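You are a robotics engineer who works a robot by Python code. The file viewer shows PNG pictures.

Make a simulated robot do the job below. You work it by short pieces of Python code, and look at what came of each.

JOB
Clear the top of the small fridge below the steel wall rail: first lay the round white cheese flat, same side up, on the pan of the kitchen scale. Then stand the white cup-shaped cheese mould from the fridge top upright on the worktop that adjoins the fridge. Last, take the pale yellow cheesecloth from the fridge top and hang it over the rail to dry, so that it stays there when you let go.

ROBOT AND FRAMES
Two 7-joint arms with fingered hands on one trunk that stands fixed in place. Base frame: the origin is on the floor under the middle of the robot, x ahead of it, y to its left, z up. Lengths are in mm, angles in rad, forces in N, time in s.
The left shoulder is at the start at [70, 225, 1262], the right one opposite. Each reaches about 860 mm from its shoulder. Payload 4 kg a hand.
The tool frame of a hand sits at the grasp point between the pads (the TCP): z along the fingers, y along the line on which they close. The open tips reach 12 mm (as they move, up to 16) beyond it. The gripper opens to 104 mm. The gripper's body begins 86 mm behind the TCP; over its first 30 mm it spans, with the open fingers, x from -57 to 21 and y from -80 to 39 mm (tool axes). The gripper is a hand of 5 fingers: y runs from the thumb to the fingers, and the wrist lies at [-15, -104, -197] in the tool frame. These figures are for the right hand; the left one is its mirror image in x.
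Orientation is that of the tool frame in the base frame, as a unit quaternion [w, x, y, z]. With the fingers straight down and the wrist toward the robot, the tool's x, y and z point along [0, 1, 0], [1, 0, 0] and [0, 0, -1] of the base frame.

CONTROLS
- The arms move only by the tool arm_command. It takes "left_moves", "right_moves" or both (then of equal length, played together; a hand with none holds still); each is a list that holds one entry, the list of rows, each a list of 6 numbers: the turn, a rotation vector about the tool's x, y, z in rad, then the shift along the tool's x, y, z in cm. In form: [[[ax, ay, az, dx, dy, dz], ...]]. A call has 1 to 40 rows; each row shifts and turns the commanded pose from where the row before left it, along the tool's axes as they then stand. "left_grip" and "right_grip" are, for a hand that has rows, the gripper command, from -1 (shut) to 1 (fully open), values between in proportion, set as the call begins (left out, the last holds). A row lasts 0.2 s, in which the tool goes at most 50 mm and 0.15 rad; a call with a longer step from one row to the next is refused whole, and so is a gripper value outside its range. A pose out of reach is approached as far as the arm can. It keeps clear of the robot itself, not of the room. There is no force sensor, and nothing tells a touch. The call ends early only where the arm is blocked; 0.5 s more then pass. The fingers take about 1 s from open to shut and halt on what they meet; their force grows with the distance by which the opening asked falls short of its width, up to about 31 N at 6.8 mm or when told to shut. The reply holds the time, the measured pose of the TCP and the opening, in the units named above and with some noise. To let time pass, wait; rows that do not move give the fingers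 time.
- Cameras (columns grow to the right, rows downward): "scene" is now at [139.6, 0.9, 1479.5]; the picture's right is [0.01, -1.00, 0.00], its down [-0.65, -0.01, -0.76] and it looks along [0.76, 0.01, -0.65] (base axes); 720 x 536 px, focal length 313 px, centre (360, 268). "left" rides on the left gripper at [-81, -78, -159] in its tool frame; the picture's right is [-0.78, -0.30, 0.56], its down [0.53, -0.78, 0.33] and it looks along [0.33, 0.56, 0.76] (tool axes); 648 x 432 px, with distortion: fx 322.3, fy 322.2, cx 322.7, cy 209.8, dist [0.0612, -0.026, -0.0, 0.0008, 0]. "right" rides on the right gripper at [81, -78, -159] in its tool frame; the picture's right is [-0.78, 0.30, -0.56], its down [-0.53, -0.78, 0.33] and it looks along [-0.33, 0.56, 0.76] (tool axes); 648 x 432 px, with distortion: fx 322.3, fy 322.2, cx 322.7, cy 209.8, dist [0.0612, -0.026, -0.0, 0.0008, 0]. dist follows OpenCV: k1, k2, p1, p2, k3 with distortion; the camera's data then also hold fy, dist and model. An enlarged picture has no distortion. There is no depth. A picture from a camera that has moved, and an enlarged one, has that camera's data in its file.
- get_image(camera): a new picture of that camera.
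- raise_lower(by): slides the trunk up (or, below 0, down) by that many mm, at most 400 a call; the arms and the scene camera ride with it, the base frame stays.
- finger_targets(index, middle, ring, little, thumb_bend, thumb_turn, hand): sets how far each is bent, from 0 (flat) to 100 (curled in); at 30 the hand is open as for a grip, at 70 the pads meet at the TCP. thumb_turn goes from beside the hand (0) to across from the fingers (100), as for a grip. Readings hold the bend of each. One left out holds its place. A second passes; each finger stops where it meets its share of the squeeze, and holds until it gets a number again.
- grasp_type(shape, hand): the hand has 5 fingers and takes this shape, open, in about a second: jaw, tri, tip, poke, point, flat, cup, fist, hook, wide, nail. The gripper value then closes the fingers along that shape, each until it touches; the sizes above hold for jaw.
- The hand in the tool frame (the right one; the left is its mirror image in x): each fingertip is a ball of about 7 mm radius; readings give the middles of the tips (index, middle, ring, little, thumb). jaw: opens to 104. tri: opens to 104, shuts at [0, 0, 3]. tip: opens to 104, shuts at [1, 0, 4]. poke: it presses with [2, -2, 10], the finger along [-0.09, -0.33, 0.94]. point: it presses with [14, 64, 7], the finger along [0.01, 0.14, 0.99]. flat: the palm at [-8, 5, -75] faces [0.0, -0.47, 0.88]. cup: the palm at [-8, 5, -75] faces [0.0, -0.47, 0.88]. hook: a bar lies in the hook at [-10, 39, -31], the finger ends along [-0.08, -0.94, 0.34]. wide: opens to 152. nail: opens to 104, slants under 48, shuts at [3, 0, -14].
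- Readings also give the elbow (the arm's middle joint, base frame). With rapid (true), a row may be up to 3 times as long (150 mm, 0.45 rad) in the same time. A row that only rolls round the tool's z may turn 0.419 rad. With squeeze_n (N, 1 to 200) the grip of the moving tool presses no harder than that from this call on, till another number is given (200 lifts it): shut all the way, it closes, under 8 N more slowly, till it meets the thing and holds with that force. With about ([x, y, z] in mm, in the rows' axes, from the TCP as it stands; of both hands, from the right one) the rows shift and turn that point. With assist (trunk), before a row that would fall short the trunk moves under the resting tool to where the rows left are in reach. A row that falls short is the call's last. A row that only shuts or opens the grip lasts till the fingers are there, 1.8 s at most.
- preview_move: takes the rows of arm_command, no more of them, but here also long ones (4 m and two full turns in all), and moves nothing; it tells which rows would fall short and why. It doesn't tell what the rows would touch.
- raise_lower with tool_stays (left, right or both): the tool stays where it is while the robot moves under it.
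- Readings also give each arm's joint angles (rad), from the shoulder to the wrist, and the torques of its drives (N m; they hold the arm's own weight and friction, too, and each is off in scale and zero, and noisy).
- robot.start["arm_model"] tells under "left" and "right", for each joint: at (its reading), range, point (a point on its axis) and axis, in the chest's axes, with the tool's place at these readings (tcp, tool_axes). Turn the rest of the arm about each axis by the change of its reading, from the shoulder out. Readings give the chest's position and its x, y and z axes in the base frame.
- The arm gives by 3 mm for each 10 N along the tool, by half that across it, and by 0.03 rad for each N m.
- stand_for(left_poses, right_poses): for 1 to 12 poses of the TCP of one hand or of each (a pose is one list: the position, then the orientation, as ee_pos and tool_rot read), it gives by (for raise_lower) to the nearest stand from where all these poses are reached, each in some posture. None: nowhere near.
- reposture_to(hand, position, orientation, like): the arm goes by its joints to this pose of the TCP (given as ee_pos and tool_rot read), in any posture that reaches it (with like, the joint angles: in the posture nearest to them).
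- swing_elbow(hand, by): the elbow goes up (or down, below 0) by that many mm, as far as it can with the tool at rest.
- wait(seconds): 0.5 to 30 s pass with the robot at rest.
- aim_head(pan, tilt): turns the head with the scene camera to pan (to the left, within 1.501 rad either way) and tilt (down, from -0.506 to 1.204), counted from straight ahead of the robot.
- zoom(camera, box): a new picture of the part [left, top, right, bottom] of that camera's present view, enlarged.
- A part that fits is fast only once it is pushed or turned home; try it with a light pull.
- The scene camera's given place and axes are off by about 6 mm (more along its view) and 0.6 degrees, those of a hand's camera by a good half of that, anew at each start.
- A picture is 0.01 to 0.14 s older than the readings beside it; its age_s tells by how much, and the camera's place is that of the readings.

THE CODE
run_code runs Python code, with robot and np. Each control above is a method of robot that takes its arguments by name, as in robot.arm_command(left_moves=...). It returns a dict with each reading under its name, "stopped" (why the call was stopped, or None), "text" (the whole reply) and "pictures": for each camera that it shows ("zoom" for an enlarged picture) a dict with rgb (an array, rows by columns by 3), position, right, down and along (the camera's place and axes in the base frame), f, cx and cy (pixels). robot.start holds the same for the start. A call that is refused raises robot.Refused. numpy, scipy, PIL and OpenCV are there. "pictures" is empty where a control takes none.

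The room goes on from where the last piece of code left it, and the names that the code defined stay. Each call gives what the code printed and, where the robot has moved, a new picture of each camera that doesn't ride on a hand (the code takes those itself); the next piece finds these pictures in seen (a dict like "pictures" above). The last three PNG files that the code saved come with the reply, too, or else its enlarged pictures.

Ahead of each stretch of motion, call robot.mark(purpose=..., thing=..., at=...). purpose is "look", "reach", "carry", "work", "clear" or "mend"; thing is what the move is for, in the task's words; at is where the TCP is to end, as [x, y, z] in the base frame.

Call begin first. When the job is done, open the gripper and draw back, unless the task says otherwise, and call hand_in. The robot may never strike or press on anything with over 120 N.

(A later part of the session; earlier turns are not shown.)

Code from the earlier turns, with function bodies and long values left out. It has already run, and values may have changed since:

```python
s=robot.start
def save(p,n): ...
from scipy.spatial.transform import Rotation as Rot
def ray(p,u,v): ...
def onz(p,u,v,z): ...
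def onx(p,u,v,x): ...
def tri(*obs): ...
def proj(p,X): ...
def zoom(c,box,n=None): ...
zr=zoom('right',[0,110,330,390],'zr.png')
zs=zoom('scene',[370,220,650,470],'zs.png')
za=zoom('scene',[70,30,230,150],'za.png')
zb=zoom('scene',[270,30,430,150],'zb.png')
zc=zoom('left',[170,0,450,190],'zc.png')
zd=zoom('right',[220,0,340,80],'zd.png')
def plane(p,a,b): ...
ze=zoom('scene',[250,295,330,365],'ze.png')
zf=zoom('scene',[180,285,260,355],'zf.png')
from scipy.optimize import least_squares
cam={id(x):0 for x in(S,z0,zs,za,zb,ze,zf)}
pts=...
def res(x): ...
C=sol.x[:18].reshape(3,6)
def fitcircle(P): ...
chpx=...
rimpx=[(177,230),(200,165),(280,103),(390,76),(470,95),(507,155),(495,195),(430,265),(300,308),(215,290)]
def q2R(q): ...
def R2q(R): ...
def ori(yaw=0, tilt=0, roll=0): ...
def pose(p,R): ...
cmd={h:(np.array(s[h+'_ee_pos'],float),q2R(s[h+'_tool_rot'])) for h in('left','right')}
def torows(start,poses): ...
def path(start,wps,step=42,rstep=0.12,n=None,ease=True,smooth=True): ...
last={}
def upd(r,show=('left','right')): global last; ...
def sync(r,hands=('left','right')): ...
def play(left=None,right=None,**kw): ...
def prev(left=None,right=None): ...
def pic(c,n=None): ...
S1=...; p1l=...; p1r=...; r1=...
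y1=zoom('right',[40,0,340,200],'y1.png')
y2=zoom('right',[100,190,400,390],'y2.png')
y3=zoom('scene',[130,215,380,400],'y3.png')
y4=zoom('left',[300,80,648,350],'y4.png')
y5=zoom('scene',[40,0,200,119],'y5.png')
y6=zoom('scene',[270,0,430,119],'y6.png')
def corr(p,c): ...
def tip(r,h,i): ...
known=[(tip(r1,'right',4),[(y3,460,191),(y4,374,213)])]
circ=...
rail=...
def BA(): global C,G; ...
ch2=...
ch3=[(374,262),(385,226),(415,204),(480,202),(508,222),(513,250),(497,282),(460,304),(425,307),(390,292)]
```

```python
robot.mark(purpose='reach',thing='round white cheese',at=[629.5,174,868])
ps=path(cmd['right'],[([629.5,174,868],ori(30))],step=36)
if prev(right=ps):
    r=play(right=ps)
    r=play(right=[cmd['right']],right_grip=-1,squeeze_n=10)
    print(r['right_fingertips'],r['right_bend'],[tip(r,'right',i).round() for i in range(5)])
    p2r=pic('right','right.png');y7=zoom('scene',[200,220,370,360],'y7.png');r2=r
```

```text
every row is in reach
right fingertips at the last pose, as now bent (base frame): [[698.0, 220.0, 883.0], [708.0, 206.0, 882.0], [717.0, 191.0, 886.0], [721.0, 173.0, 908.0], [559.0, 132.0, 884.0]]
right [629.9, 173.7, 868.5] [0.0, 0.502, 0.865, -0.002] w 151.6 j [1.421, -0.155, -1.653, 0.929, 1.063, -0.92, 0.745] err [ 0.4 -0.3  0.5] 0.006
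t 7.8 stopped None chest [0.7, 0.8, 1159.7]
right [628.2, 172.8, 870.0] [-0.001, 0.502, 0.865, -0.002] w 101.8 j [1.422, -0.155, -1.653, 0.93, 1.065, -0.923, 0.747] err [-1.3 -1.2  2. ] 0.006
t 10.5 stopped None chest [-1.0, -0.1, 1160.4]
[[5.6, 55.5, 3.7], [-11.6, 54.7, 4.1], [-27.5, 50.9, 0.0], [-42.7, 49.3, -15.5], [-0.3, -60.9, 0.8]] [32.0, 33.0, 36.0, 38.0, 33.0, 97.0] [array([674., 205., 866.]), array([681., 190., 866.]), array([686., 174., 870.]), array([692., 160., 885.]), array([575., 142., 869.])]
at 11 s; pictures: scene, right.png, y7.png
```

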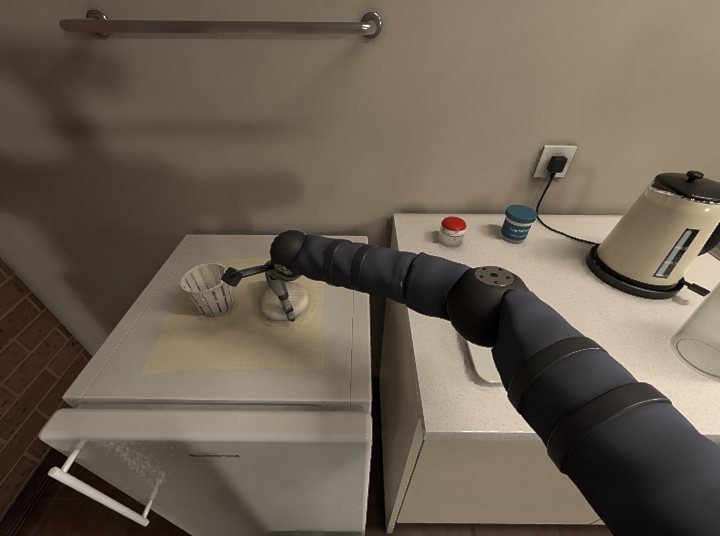

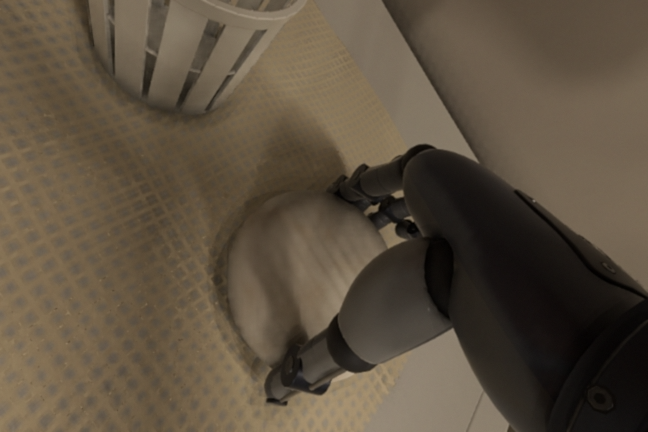

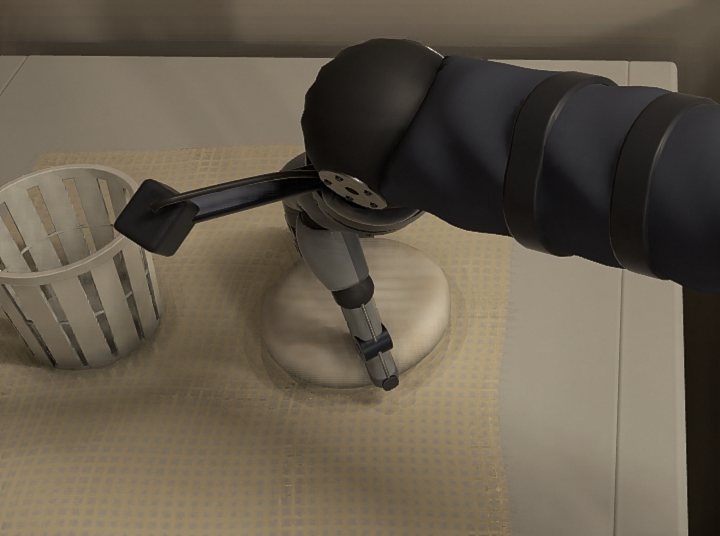

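```python
robot.mark(purpose='carry',thing='round white cheese',at=[525,-273,946])
ps=[(np.array([629.5,174,z]),ori(30)) for z in(876,892,918)]
r=play(right=ps)
print(r['right_fingertips'],r['right_bend'])
p3r=pic('right','right.png');y8=zoom('scene',[200,220,370,360],'y8.png');r3=r
```

```text
right [631.2, 174.7, 917.6] [0.0, 0.502, 0.865, -0.002] w 95.1 j [1.491, -0.143, -1.593, 0.967, 1.101, -1.002, 0.724] err [ 1.7  0.7 -0.4] 0.006
t 11.6 stopped None chest [0.5, 0.6, 1159.5]
[[5.6, 55.5, 3.7], [-11.6, 54.7, 4.1], [-27.9, 50.0, 0.6], [-42.3, 49.3, -14.9], [-0.3, -60.9, 0.8]] [32.0, 33.0, 37.0, 38.0, 34.0, 97.0]
at 12 s; pictures: scene, right.png, y8.png
```

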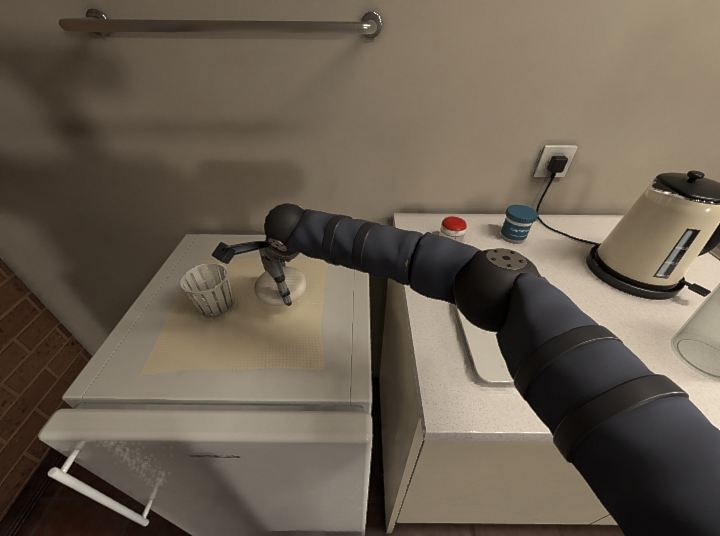

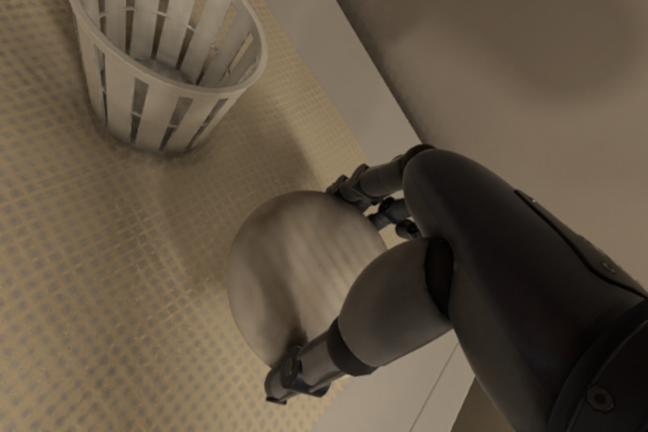

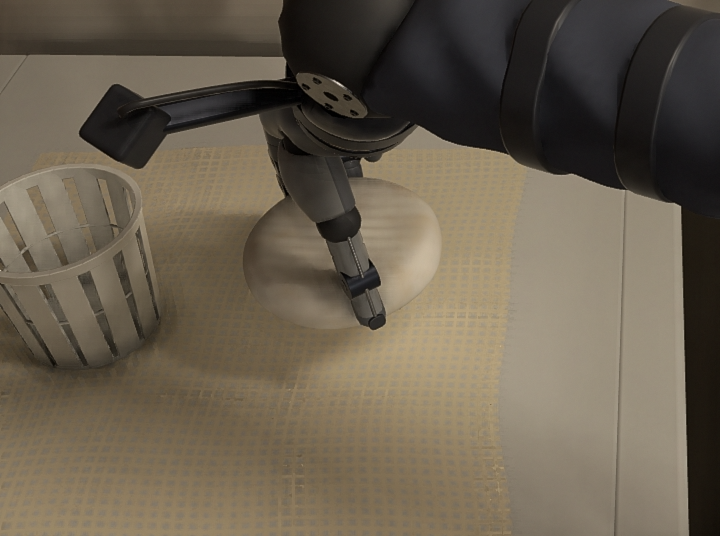

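```python
ps=path(cmd['right'],[([618,110,985],ori(27)),([570,-110,1010],ori(18)),([524,-273,985],ori(10))],step=40)
if prev(right=ps):
    r=play(right=ps)
    print(r['right_fingertips'],r['right_bend'],r['right_elbow'])
    p4r=pic('right','right.png');y9=zoom('scene',[400,230,620,430],'y9.png');r4=r;p4l=pic('left','left.png')
```

```text
every row is in reach
right fingertips at the last pose, as now bent (base frame): [[579.0, -258.0, 982.0], [581.0, -275.0, 982.0], [580.0, -292.0, 985.0], [581.0, -306.0, 1000.0], [465.0, -284.0, 984.0]]
right [521.8, -271.2, 983.6] [-0.001, 0.641, 0.768, 0.002] w 94.5 j [1.599, 1.211, -1.545, 2.07, 1.171, -1.121, 0.777] err [-2.2  1.8 -1.4] 0.007
t 14.9 stopped None chest [0.9, 1.4, 1162.4]
[[5.2, 53.3, 4.9], [-10.7, 53.4, 4.9], [-27.2, 48.9, -0.4], [-42.3, 49.3, -14.9], [-0.3, -60.9, 0.8]] [33.0, 34.0, 38.0, 38.0, 35.0, 97.0] [209.0, -525.9, 1169.5]
at 15 s; pictures: scene, right.png, y9.png, left.png
```

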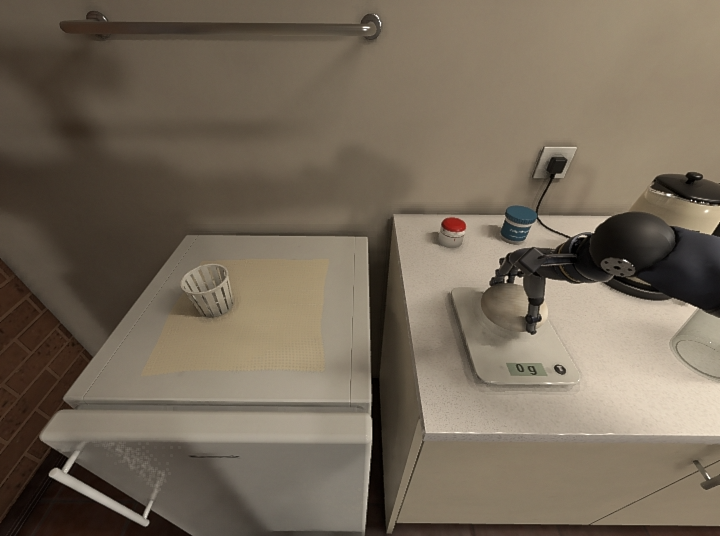

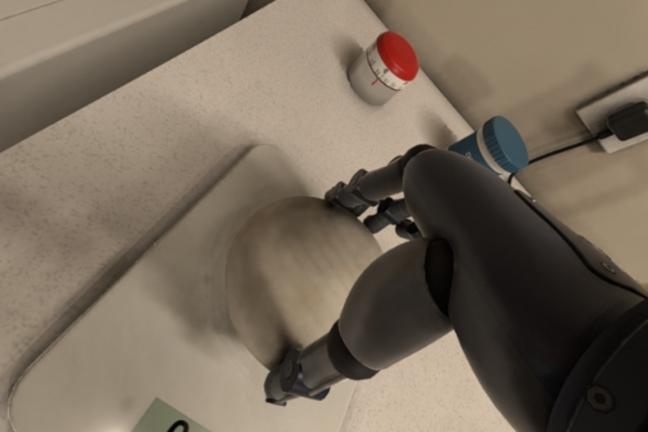

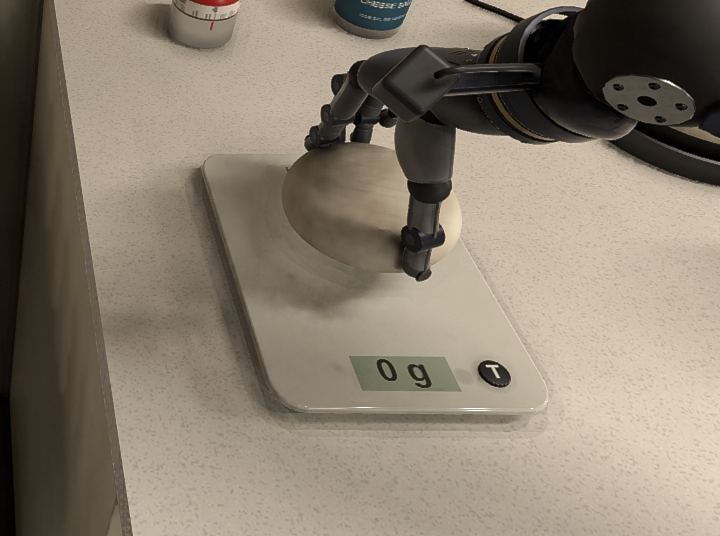

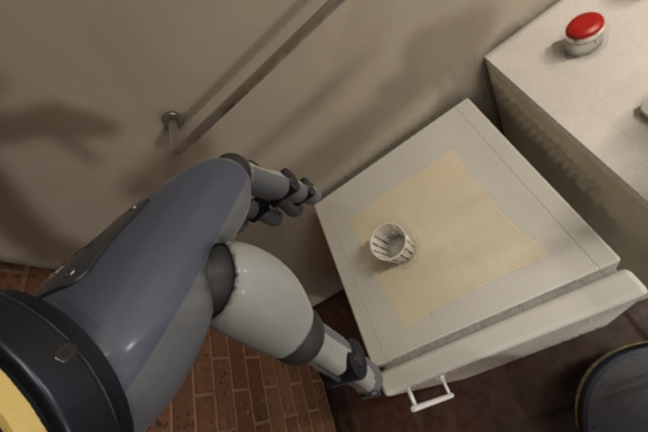

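```python
cam[id(p4r)]=2;cam[id(y9)]=0
pts['disp']=('s',[(p4r,157,397),(y9,349,356),(zs,318,371),(zr,320,353)])
pts['T'][1].append((y9,494,373));pts['timer'][1].append((p4r,398,55));pts['blue'][1].append((p4r,510,143))
known.append((tip(r4,'right',4),[(y9,421,270)]))
BA()
```

```text
[[ 1.6891e+00 -3.2291e+00 -6.4255e+00 -3.1000e-03  6.8000e-03 -2.3000e-03]
 [-8.9120e-01 -6.5080e-01 -8.0650e-01  4.0000e-04 -2.2000e-03 -1.5000e-03]
 [-2.1899e+00 -1.4747e+00  5.3763e+00 -4.4000e-03 -1.0000e-03  1.1000e-03]] 30.369758406439168
fridge,worktop,scale,railx,railz,wall [ 846.   900.8  926.3  837.3 1349.4  954.5] [3.7 5.1 3.9 3.6 2.3 4.8]
rim [631.7 332.3 934.6  47.7]
bot [632.7 333.  850.2  39.6]
cBR [807.8  87.7 848.2]
cFR [466.7  65.7 847.7]
cFL [450.9 408.6 848.2]
cBL [796.2 431.  848.1]
fBR [916.1 -21.8 845.9]
fBL [917.6 523.7 846.1]
wBL [954.5 -98.8 900.9]
wFL [ 330.7 -100.2  900.7]
T [ 424.1 -332.8  926.3]
logo [ 599.4 -276.4  926.2]
timer [ 812.3 -236.4  961.1]
blue [ 826.  -405.1  986.9]
flange [ 949.2  541.  1349.4]
corner [ 849.7  -16.8 1348.8]
flangeR [ 950.   -18.4 1349.3]
disp [ 435.  -248.3  926.4]
at 15 s; pictures: none, as the robot has not moved
```

```python
ps=[(np.array([525,-273,z]),ori(10)) for z in(970,957,951,948)]
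r=play(right=ps)
print(r['right_fingertips'],r['right_bend'])
p5r=pic('right','right.png');y10=zoom('scene',[430,250,610,400],'y10.png')
```

```text
right [526.1, -273.0, 951.9] [0.001, 0.642, 0.766, 0.002] w 97.1 j [1.527, 1.211, -1.569, 2.059, 1.091, -1.051, 0.799] err [1.1 0.  3.9] 0.005
t 16.1 stopped None chest [-0.6, 0.1, 1162.6]
[[6.1, 53.6, 4.6], [-10.7, 53.4, 4.9], [-27.5, 50.6, 0.4], [-43.0, 46.9, -14.2], [-0.3, -60.9, 0.8]] [35.0, 34.0, 37.0, 40.0, 24.0, 98.0]
at 16 s; pictures: scene, right.png, y10.png
```

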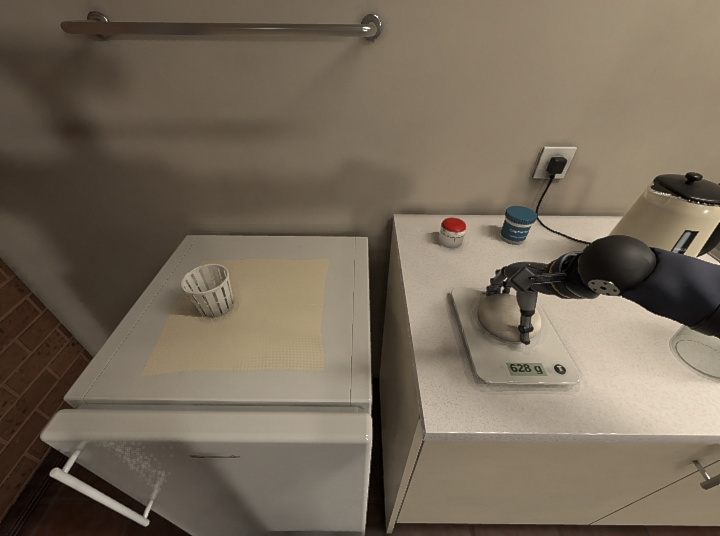

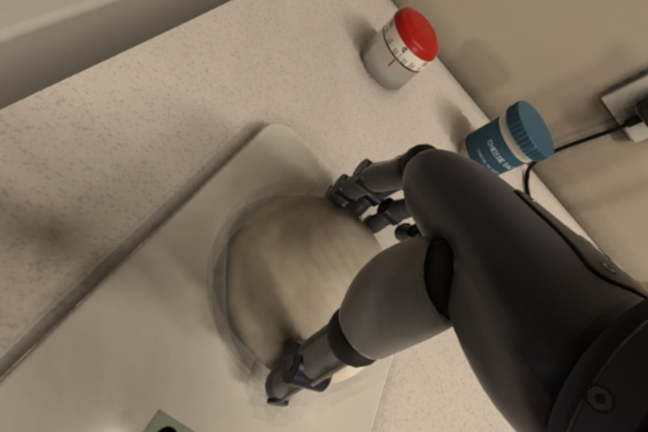

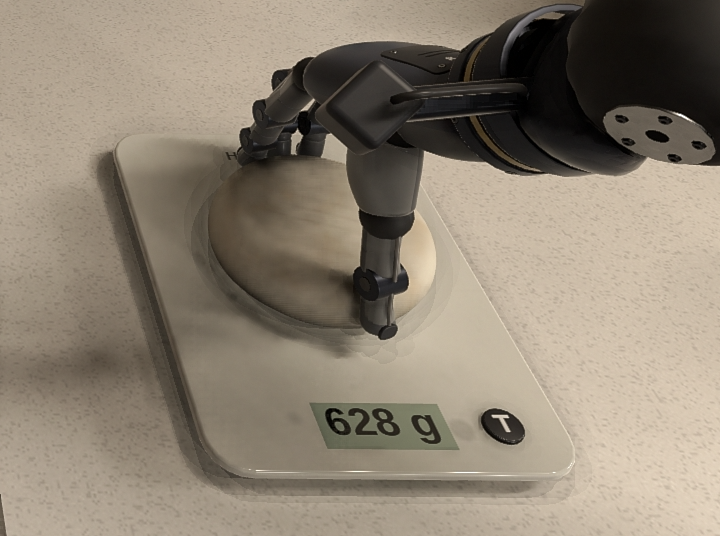

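```python
robot.mark(purpose='clear',thing='round white cheese',at=[480,-320,1085])
r=play(right=[cmd['right']],right_grip=0.85)
print(r['right_fingertips'])
ps=path(cmd['right'],[([525,-273,1005],ori(10)),([480,-320,1085],ori(10,5))])
if r['right_gripper_width']>125 and prev(right=ps):
    r=play(right=ps)
y11=zoom('scene',[430,250,610,400],'y11.png')
```

```text
right [525.1, -274.1, 949.0] [0.0, 0.642, 0.766, 0.001] w 141.3 j [1.524, 1.208, -1.571, 2.056, 1.091, -1.051, 0.799] err [ 0.1 -1.1  1. ] 0.002
t 17.4 stopped None chest [0.0, 0.9, 1162.4]
[[6.3, 77.2, -10.0], [-10.9, 77.5, -7.8], [-26.7, 78.4, -12.5], [-43.5, 72.1, -32.7], [-0.4, -78.6, -9.6]]
every row is in reach
right fingertips at the last pose, as now bent (base frame): [[554.0, -301.0, 1101.0], [558.0, -318.0, 1100.0], [561.0, -334.0, 1104.0], [556.0, -352.0, 1124.0], [402.0, -334.0, 1089.0]]
right [479.8, -320.8, 1086.5] [0.028, 0.642, 0.765, 0.036] w 141.4 j [1.768, 1.424, -1.395, 2.157, 1.4, -1.243, 0.602] err [-0.2 -0.8  1.5] 0.005
t 18.9 stopped None chest [0.1, -1.0, 1162.1]
at 19 s; pictures: scene, y11.png
```

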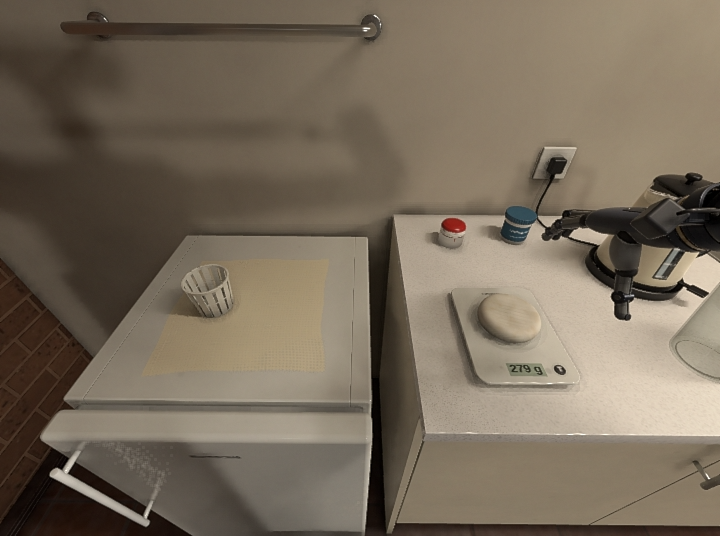

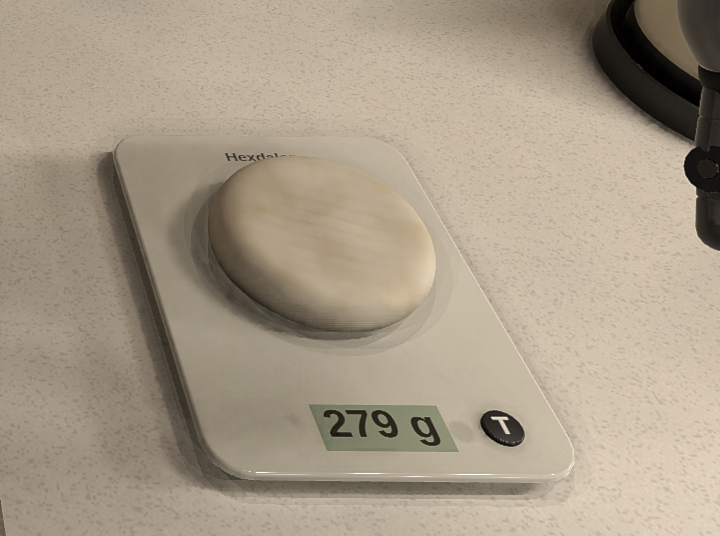

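```python
AM=s['arm_model']
def fk(h,q,chest=(0,0,1162)):
    m=AM[h];p=np.array(m['tcp'],float);R=Rot.from_matrix(np.array(m['tool_axes']).T);el=np.array(m['point'][3],float)
    for i in range(6,-1,-1):
        a=np.array(m['axis'][i]);Q=Rot.from_rotvec(a/np.linalg.norm(a)*(q[i]-m['at'][i]));c=np.array(m['point'][i])
        p=c+Q.apply(p-c);R=Q*R
        if i<3: el=c+Q.apply(el-c)
    return p+chest,R,el+chest
def ik(h,p,R,q0,chest=(0,0,1162),w=1.0):
    rg=np.array(AM[h]['range']);q0=np.clip(q0,rg[:,0]+.03,rg[:,1]-.03)
    def f(q):
        a,B,_=fk(h,q,chest);return np.r_[a-p,(B.inv()*R).as_rotvec()*300,(q-q0)*w]
    o=least_squares(f,q0,bounds=(rg[:,0]+.02,rg[:,1]-.02));return o.x,np.linalg.norm(o.fun[:3]),np.linalg.norm(o.fun[3:6])/300
print(fk('right',last['right_joint angles'])[0],last['right_ee_pos'])
q0=np.array([1.5,0.9,-1.55,1.5,1.1,-1.0,0.75])
for p,R in(([628,332,1010],ori(-5,5)),([632,332,915],ori(-5,5)),([688,-168,1000],ori(-30,5)),([688,-168,965],ori(-30,5))):
    q,e,er=ik('left',np.array(p),R,q0);print(q.round(2),round(e,1),round(er,3),fk('left',q)[2].round())
qpre=ik('left',np.array([628,332,1010]),ori(-5,5),q0)[0]
qa=np.array(last['left_joint angles'])
for t in np.linspace(0,1,9):
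    a,B,el=fk('left',qa+(qpre-qa)*t);print(a.round(),el.round(),B.apply([0,0,1]).round(2))
```

```text
[ 478.60263823 -320.2093921  1084.92470885] [479.8, -320.8, 1086.5]
[ 1.59  1.09 -1.49  1.67  1.21 -1.03  0.58] 0.0 0.0 [ 239.  509. 1167.]
[ 1.43  1.08 -1.57  1.64  1.07 -0.83  0.67] 0.0 0.0 [ 242.  506. 1139.]
[ 1.59 -0.19 -1.49  0.74  1.2  -0.97  0.5 ] 0.0 0.0 [ 390.  142. 1169.]
[ 1.53 -0.19 -1.52  0.74  1.16 -0.92  0.52] 0.0 0.0 [ 390.  143. 1150.]
[ 375.  232. 1484.] [ 142.  392. 1438.] [ 0. -0. -1.]
[ 377.  368. 1480.] [  83.  443. 1410.] [ 0.14 -0.05 -0.99]
[ 369.  498. 1434.] [  42.  487. 1362.] [ 0.22 -0.1  -0.97]
[ 373.  591. 1346.] [  25.  522. 1300.] [ 0.24 -0.16 -0.96]
[ 405.  629. 1240.] [  35.  545. 1238.] [ 0.21 -0.23 -0.95]
[ 464.  608. 1141.] [  69.  555. 1185.] [ 0.15 -0.27 -0.95]
[ 533.  537. 1069.] [ 122.  551. 1153.] [ 0.09 -0.25 -0.96]
[ 593.  436. 1029.] [ 182.  535. 1147.] [ 0.06 -0.16 -0.98]
[ 628.  332. 1010.] [ 239.  509. 1167.] [ 0.09 -0.01 -1.  ]
at 19 s; pictures: none, as the robot has not moved
```

```python
robot.mark(purpose='reach',thing='white cheese mould',at=[632,330,915])
r=robot.grasp_type(shape='wide',hand='left')
try:
    r=robot.reposture_to(hand='left',position=[628,331,1010],orientation=R2q(ori(-5,5)),like=[float(a) for a in qpre])
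    cmd['left']=(np.array([628,331,1010.]),ori(-5,5));upd(r);print(r['left_fingertips'],r['left_elbow'])
    p6l=pic('left','left.png');y12=zoom('scene',[110,190,380,390],'y12.png');r6=r
except robot.Refused as e: print('refused',e)
```

```text
left [629.9, 330.6, 1009.5] [0.031, 0.735, 0.676, 0.029] w 152.1 j [1.552, 1.089, -1.433, 1.67, 1.201, -1.056, 0.574] err [ 1.9 -0.4 -0.5] 0.004
right [480.0, -320.6, 1086.5] [0.027, 0.642, 0.766, 0.035] w 141.4 j [1.772, 1.419, -1.391, 2.152, 1.405, -1.251, 0.602] err [ 0.  -0.6  1.5] 0.004
t 24.8 stopped None chest [-0.2, -0.3, 1159.8]
[[-6.2, 81.9, -14.9], [10.7, 82.9, -13.2], [27.8, 82.4, -16.6], [45.1, 75.3, -35.0], [-0.2, -84.1, -14.8]] [240.2, 508.4, 1160.9]
at 25 s; pictures: scene, left.png, y12.png
```

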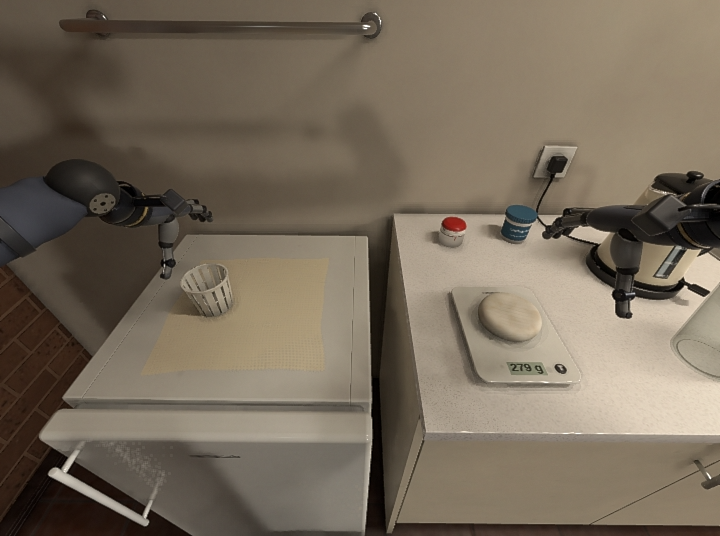

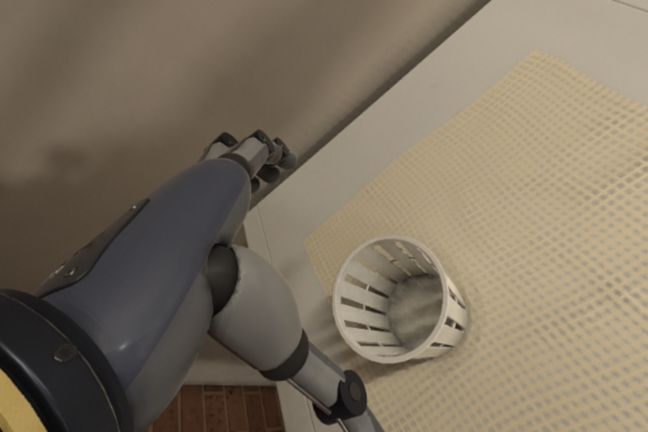

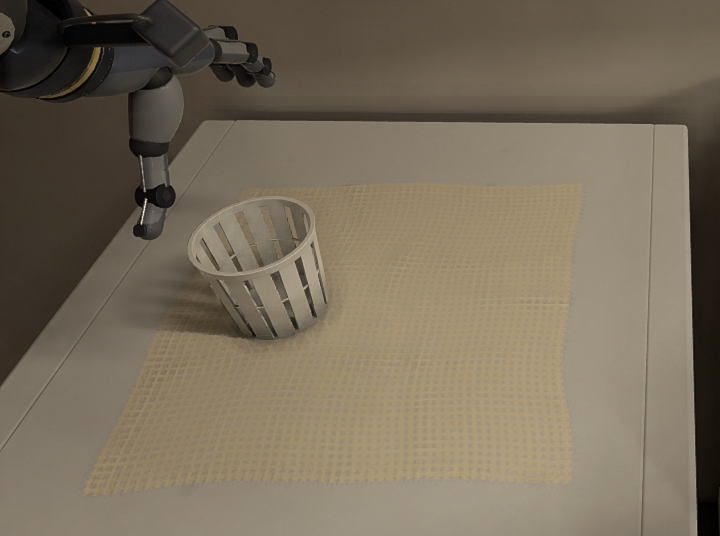

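```python
cam[id(p6l)]=1;cam[id(y12)]=0
y13=zoom('left',[280,210,500,380],'y13.png');cam[id(y13)]=1
y14=zoom('left',[460,20,648,160],'y14.png');cam[id(y14)]=1
```

```text
at 25 s; pictures: y13.png, y14.png
```

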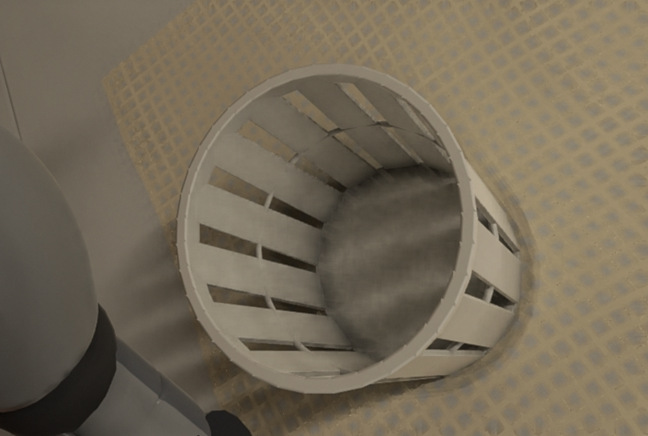

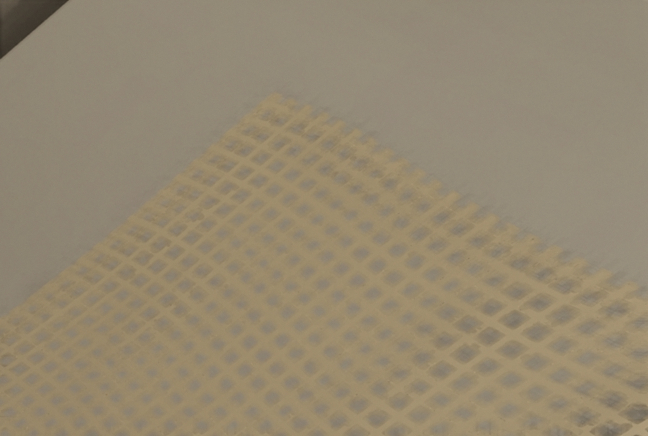

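```python
circ['rim'][1].append((y13,[(177,235),(190,165),(235,100),(300,67),(340,64),(400,82),(450,130),(473,200),(462,290),(410,358),(310,393),(235,365),(192,305)]))
pts['cBR'][1].append((y14,276,89));pts['cBL'][1].append((y13,100,79))
known.append((tip(r6,'left',4),[(y12,148,229)]))
BA()
c=G['rim'][:2]
Rg=ori(-5,5)
pg=np.r_[c,915]-Rg.apply([3,0,0]);print(pg)
ps=path(cmd['left'],[(pg,Rg),(pg+[0,0,60],Rg),([665,80,1010],ori(-18,5)),([688,-168,995],ori(-30,5)),([688,-168,965],ori(-30,5))])
prev(left=ps)
```

```text
[[ 1.4976e+00 -2.9395e+00 -5.5080e+00 -3.2000e-03  8.9000e-03 -1.4000e-03]
 [-3.4280e+00 -2.9360e-01  9.4440e-01  1.6000e-03  2.7000e-03 -2.0000e-04]
 [-1.8909e+00 -6.0360e-01  6.8200e+00 -5.3000e-03 -1.1000e-03  1.8000e-03]] 35.166003933948865
fridge,worktop,scale,railx,railz,wall [ 848.4  901.   925.3  837.3 1348.5  953.3] [2.7 4.9 3.7 3.1 2.  4.2]
rim [632.  330.5 934.5  47.5]
bot [633.3 331.5 849.8  39.5]
cBR [805.2  84.9 850.9]
cFR [465.8  64.7 849.8]
cFL [450.6 406.  850.4]
cBL [793.3 426.5 850.5]
fBR [913.  -23.4 848.2]
fBL [914.7 518.9 848.4]
wBL [ 952.9 -100.6  901.1]
wFL [ 330.6 -101.   900.9]
T [ 424.  -333.7  925.4]
logo [ 599.1 -277.6  925.3]
timer [ 811.  -237.9  960.6]
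blue [ 826.4 -406.8  985.4]
flange [ 948.2  538.1 1348.3]
corner [ 848.8  -18.4 1348. ]
flangeR [ 948.8  -20.  1348.5]
disp [ 435.3 -249.3  925.4]
[631.69514968 327.53930529 915.        ]
every row is in reach
left fingertips at the last pose, as now bent (base frame): [[754.0, -213.0, 987.0], [764.0, -199.0, 985.0], [772.0, -184.0, 989.0], [772.0, -165.0, 1006.0], [614.0, -125.0, 973.0]]
at 25 s; pictures: scene
```

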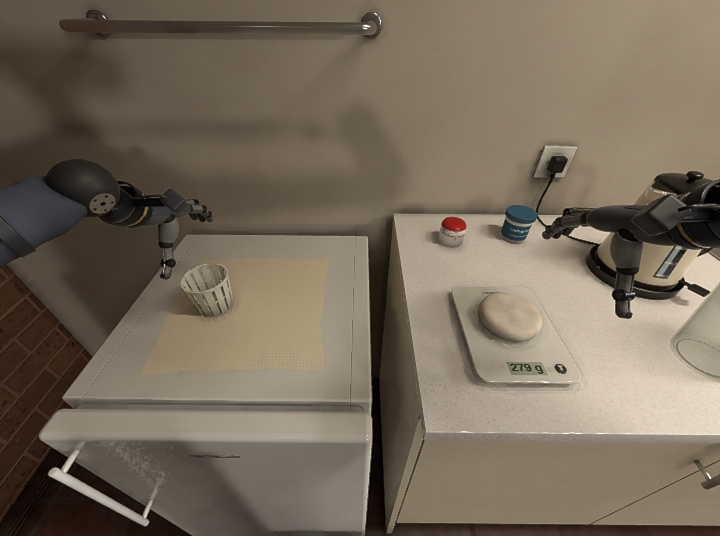

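```python
pg=np.array([632.5,327.5,916.])
robot.mark(purpose='reach',thing='white cheese mould',at=list(pg))
ps=path(cmd['left'],[(pg,Rg)],step=32)
r=play(left=ps,left_grip=0.8)
r=play(left=[cmd['left']],left_grip=-0.1,squeeze_n=8)
print(r['left_fingertips'],r['left_bend'],[tip(r,'left',i).round() for i in range(5)])
p7l=pic('left','left.png');y15=zoom('scene',[110,190,310,350],'y15.png');r7=r
```

```text
left [632.8, 328.1, 917.1] [0.031, 0.735, 0.676, 0.029] w 137.1 j [1.372, 1.068, -1.471, 1.641, 1.051, -0.88, 0.654] err [0.3 0.6 1.1] 0.004
t 26.2 stopped None chest [-0.2, -0.5, 1159.8]
left [633.1, 328.1, 917.2] [0.032, 0.735, 0.676, 0.028] w 83.7 j [1.372, 1.068, -1.471, 1.641, 1.051, -0.878, 0.654] err [0.6 0.6 1.2] 0.005
t 27.9 stopped None chest [-0.1, -0.4, 1159.8]
[[-6.2, 47.7, 4.2], [11.2, 43.4, 4.3], [27.4, 41.7, -0.8], [42.2, 43.1, -13.1], [-0.7, -56.4, 2.2]] [39.0, 41.0, 44.0, 45.0, 35.0, 98.0] [array([680., 318., 917.]), array([677., 336., 917.]), array([677., 352., 921.]), array([678., 367., 934.]), array([577., 332., 910.])]
at 28 s; pictures: scene, left.png, y15.png
```

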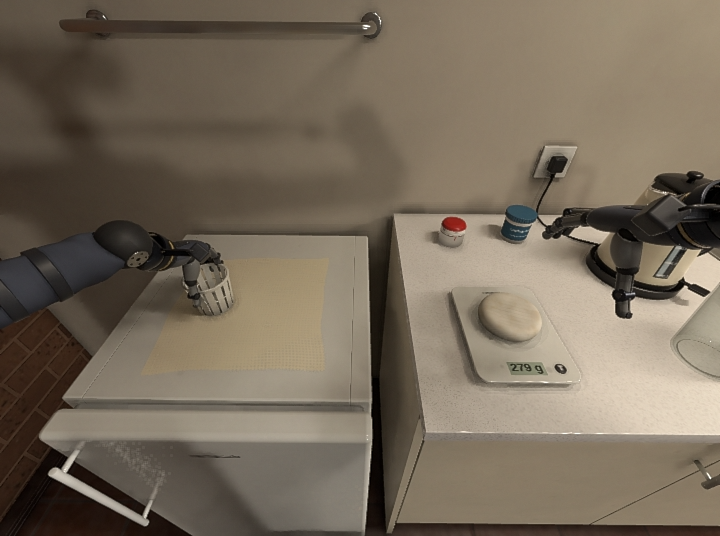

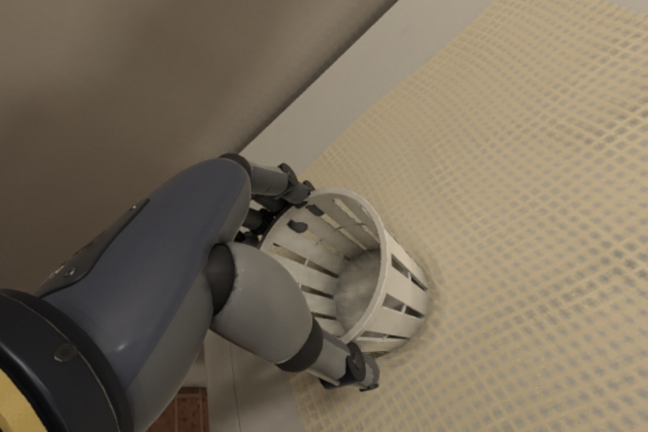

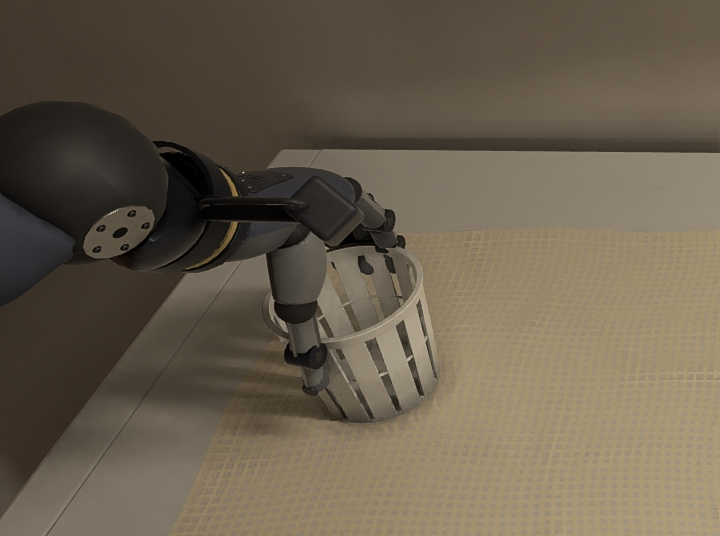

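```python
robot.mark(purpose='carry',thing='white cheese mould',at=[688,-168,968])
ps=[(pg+[0,0,dz],Rg) for dz in(8,26,55)]
r=play(left=ps)
print(r['left_fingertips'],r['left_bend'])
p8l=pic('left');y16=zoom('left',[200,150,480,400],'y16.png');y17=zoom('scene',[110,170,310,330],'y17.png');r8=r
```

```text
left [633.0, 327.8, 970.6] [0.031, 0.735, 0.676, 0.029] w 88.2 j [1.484, 1.077, -1.459, 1.66, 1.138, -0.979, 0.614] err [ 0.5  0.3 -0.4] 0.004
t 29.0 stopped None chest [-0.2, -0.5, 1159.5]
[[-5.8, 49.2, 3.6], [11.2, 43.4, 4.3], [27.9, 42.6, 0.4], [41.3, 41.6, -13.6], [-0.2, -58.5, 2.2]] [38.0, 41.0, 44.0, 46.0, 32.0, 98.0]
at 29 s; pictures: scene, y16.png, y17.png
```

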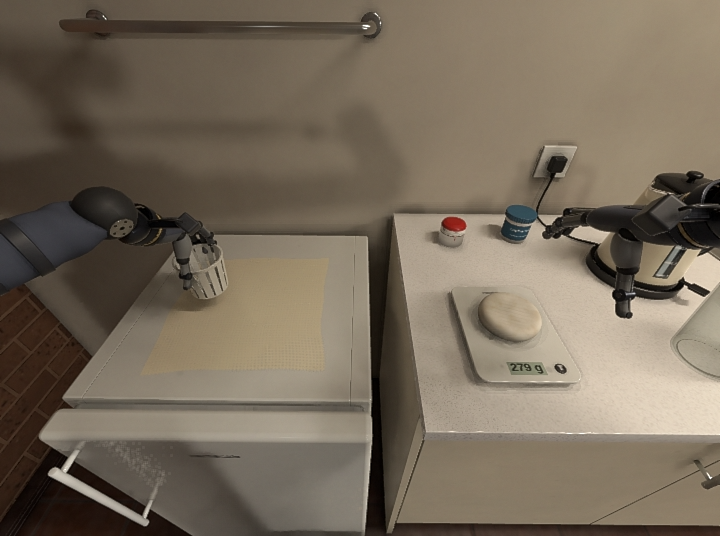

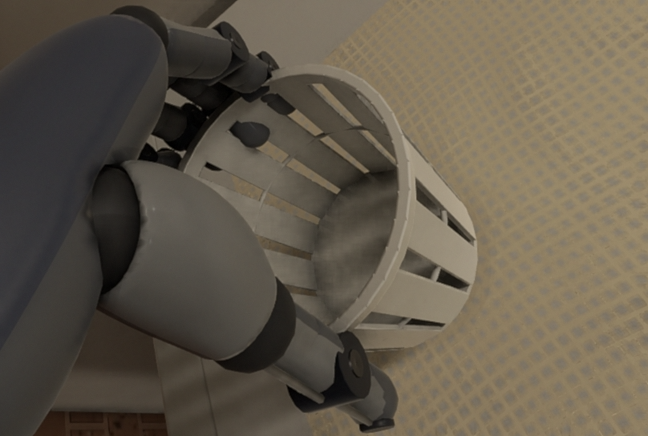

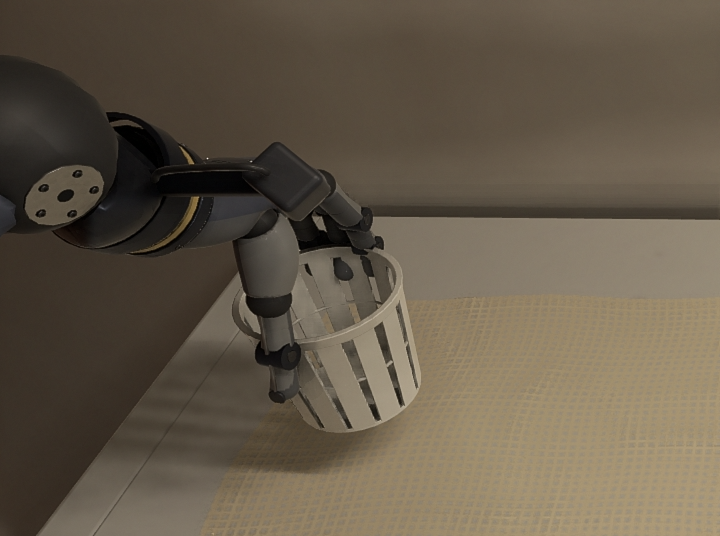

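```python
obsR=[(corr(y16,C[1]),[(305,65),(345,72),(385,105),(408,160),(413,215),(395,275),(350,325),(182,163),(215,112)]),(corr(y17,C[0]),[(232,305),(245,333),(310,343),(355,328),(392,297),(403,270),(385,251),(300,254)])]
obsB=[(corr(y16,C[1]),[(477,245),(470,290),(440,330),(410,347)]),(corr(y17,C[0]),[(312,427),(345,432),(385,422),(412,402),(422,380)])]
def mres(x):
    c=x[:3];n=Rot.from_rotvec([x[3],x[4],0]).apply([0,0,1]);r=[]
    for obs,cc,rad in((obsR,c,47.5),(obsB,c-84.7*n,39.5)):
        for p,L in obs:
            for u,v in L:
                o,d=ray(p,u,v);X=o+d*((cc-o)@n)/(d@n);r.append(np.linalg.norm(X-cc)-rad)
    return r
o=least_squares(mres,[632,331,989,0,0]);print(o.x.round(3),np.round(o.fun,1))
```

```text
[ 6.35073e+02  3.29455e+02  9.85946e+02  9.00000e-03 -3.30000e-02] [-1.5 -1.4 -1.2 -0.3  1.6  2.4  0.9 -1.3 -1.6  0.2 -1.3 -0.8 -1.1 -1.1
  2.3  1.8 -2.6 -1.2 -0.7 -0.3  0.6 -1.3 -2.2 -1.2 -0.7 -0.5]
at 29 s; pictures: none, as the robot has not moved
```

```python
Rp=ori(-30,6.5)
ps=path(cmd['left'],[([642,255,1010],ori(-9,5.5)),([672,0,1025],ori(-22,6)),([688,-172,1003],Rp)])
if prev(left=ps):
    r=play(left=ps)
    print(r['left_fingertips'],r['left_bend'])
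    p9l=pic('left','left.png');y18=zoom('scene',[350,150,560,320],'y18.png');r9=r;p9r=pic('right','right.png')
```

```text
every row is in reach
left fingertips at the last pose, as now bent (base frame): [[728.0, -202.0, 1004.0], [732.0, -185.0, 1004.0], [738.0, -169.0, 1007.0], [743.0, -155.0, 1020.0], [637.0, -143.0, 994.0]]
left [688.6, -172.9, 1000.7] [0.047, 0.864, 0.5, 0.029] w 90.5 j [1.562, -0.195, -1.449, 0.754, 1.124, -0.969, 0.518] err [ 0.6 -0.9 -2.3] 0.005
t 32.5 stopped None chest [0.3, 0.2, 1163.4]
[[-7.2, 47.4, 3.4], [11.2, 43.4, 4.3], [26.8, 41.5, -0.4], [41.3, 41.6, -13.6], [0.0, -57.3, 2.3]] [39.0, 42.0, 44.0, 46.0, 30.0, 98.0]
at 32 s; pictures: scene, left.png, y18.png, right.png
```

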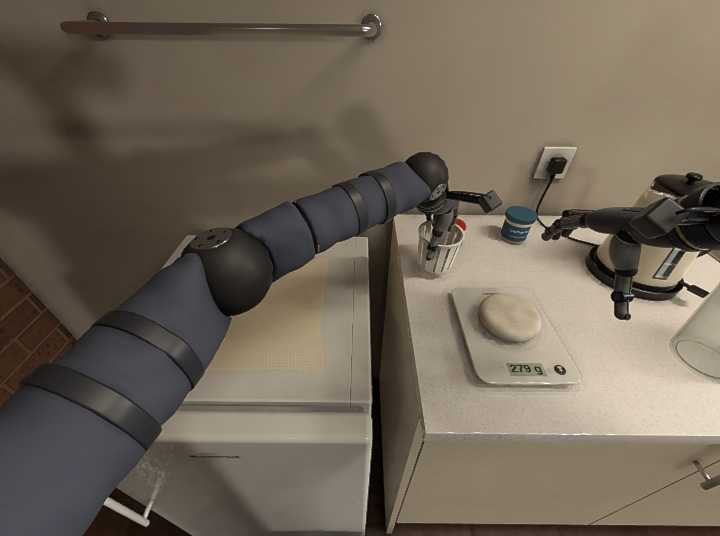

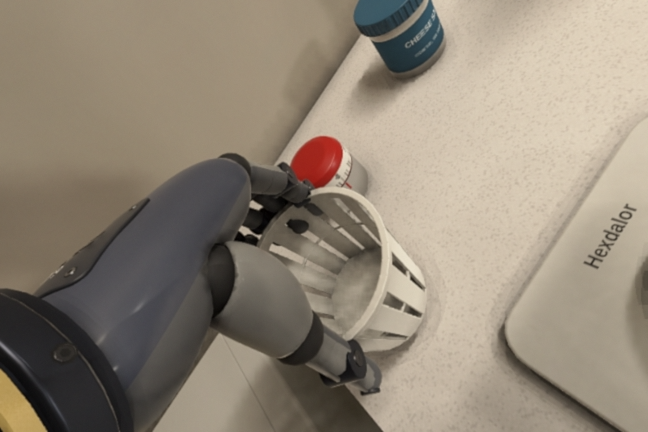

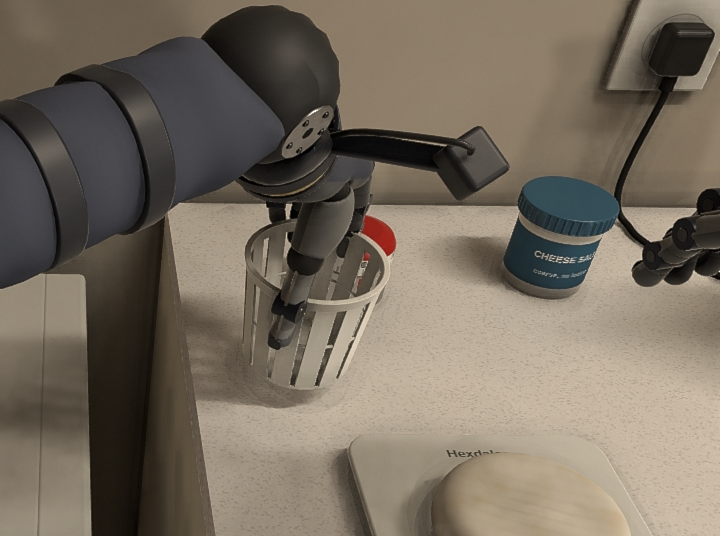

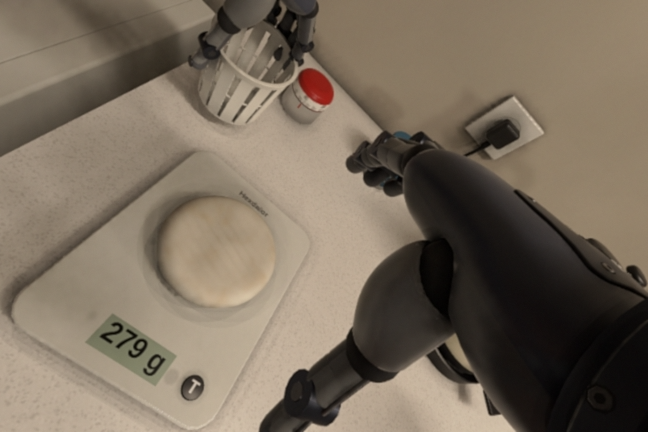

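```python
cam[id(p9l)]=1;cam[id(p9r)]=2;cam[id(y18)]=0
pts['logo'][1].extend([(p9l,611,236),(p9r,254,203)]);pts['T'][1].append((p9r,193,387));pts['disp'][1].append((p9r,112,314))
pts['timer'][1].extend([(p9l,315,161),(p9r,317,86)]);pts['blue'][1].append((y18,569,199));pts['wBL'][1].append((y18,165,203))
known.append((tip(r9,'left',4),[(y18,279,338),(p9r,197,60)]))
circ['jar']=([826,-406,902,32],[(y18,[(507,280),(525,293),(550,298),(572,293)]),(p9l,[(392,74),(410,77),(430,68),(443,52)]),(zs,[(320,102),(335,112),(352,114),(365,107)])])
circ['tim']=([811,-238,902,28],[(p9r,[(281,101),(287,116),(302,124),(312,121)]),(zs,[(195,108),(203,119),(218,123),(234,119),(241,110)]),(p4r,[(348,75),(355,93),(368,103),(383,102)]),(y9,[(172,35),(185,46),(205,49),(226,43)])])
BA()
for p,L in((p9r,[(0,156),(180,66)]),(p4r,[(0,152),(270,3)]),(p9l,[(350,390),(380,430)]),(y18,[(213,530),(185,340)])):
    print([[onz(corr(p,C[cam[id(p)]]),u,v,z)[1].round(1) for u,v in L] for z in(895,900,905,910)])
```

```text
[[ 2.5286e+00 -3.2385e+00 -5.3454e+00 -2.6000e-03  7.9000e-03 -2.4000e-03]
 [-2.5521e+00 -4.3210e-01  2.0620e-01  1.5000e-03  1.8000e-03 -1.5000e-03]
 [-1.4079e+00 -1.7820e-01  6.5604e+00 -3.5000e-03 -5.0000e-04  1.0000e-03]] 48.1160217411369
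fridge,worktop,scale,railx,railz,wall [ 849.3  903.8  925.8  837.1 1349.   952.9] [2.4 3.7 1.9 2.8 1.5 3.9]
rim [631.2 329.5 935.8  47.3]
bot [633.6 331.2 850.   39.5]
jar [ 836.3 -411.4  905.9   31.8]
tim [ 806.4 -237.1  910.8   29.5]
cBR [804.7  84.6 851.9]
cFR [466.1  64.  850.7]
cFL [450.4 404.9 851.3]
cBL [792.8 426.1 851.4]
fBR [913.4 -23.5 849.1]
fBL [914.2 518.6 849.4]
wBL [ 952.6 -100.2  904. ]
wFL [ 330.9 -101.4  903.7]
T [ 425.1 -334.5  925.8]
logo [ 601.9 -277.6  925.4]
timer [ 812.4 -238.7  960.9]
blue [ 827.8 -406.8  986.2]
flange [ 947.8  538.2 1348.8]
corner [ 849.7  -18.3 1348.5]
flangeR [ 948.5  -19.9 1349.1]
disp [ 435.6 -249.7  926.3]
[[np.float64(-94.9), np.float64(-95.6)], [np.float64(-97.3), np.float64(-98.1)], [np.float64(-99.7), np.float64(-100.5)], [np.float64(-102.2), np.float64(-102.9)]]
[[np.float64(-94.3), np.float64(-94.2)], [np.float64(-96.6), np.float64(-96.5)], [np.float64(-98.9), np.float64(-98.8)], [np.float64(-101.2), np.float64(-101.1)]]
[[np.float64(-95.0), np.float64(-93.2)], [np.float64(-97.0), np.float64(-95.2)], [np.float64(-98.9), np.float64(-97.2)], [np.float64(-100.9), np.float64(-99.2)]]
[[np.float64(-101.8), np.float64(-101.7)], [np.float64(-100.8), np.float64(-100.7)], [np.float64(-99.8), np.float64(-99.7)], [np.float64(-98.8), np.float64(-98.7)]]
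at 32 s; pictures: none, as the robot has not moved
```

```python
ps=[(np.array([688,-172,z]),Rp) for z in(990,981,977,975)]
r=play(left=ps)
print(r['left_fingertips'],r['left_bend'],r['left_joint torques'],r9['left_joint torques'])
p10l=pic('left','left.png');y19=zoom('scene',[390,200,510,300],'y19.png');y20=zoom('right',[170,10,350,150],'y20.png')
```

```text
left [687.7, -172.6, 977.4] [0.048, 0.864, 0.5, 0.03] w 90.5 j [1.52, -0.187, -1.463, 0.773, 1.087, -0.939, 0.543] err [-0.3 -0.6  2.4] 0.004
t 33.5 stopped None chest [-0.1, -0.2, 1163.4]
[[-6.0, 48.6, 3.7], [11.2, 43.4, 4.3], [26.8, 41.5, -0.4], [41.3, 41.6, -13.6], [0.0, -57.3, 2.3]] [39.0, 42.0, 44.0, 46.0, 30.0, 98.0] [20.58, 0.06, 3.89, 0.27, -0.28, 0.17, 0.17] [23.44, 0.29, 4.65, 0.36, -0.65, 0.72, 0.3]
at 33 s; pictures: scene, left.png, y19.png, y20.png
```

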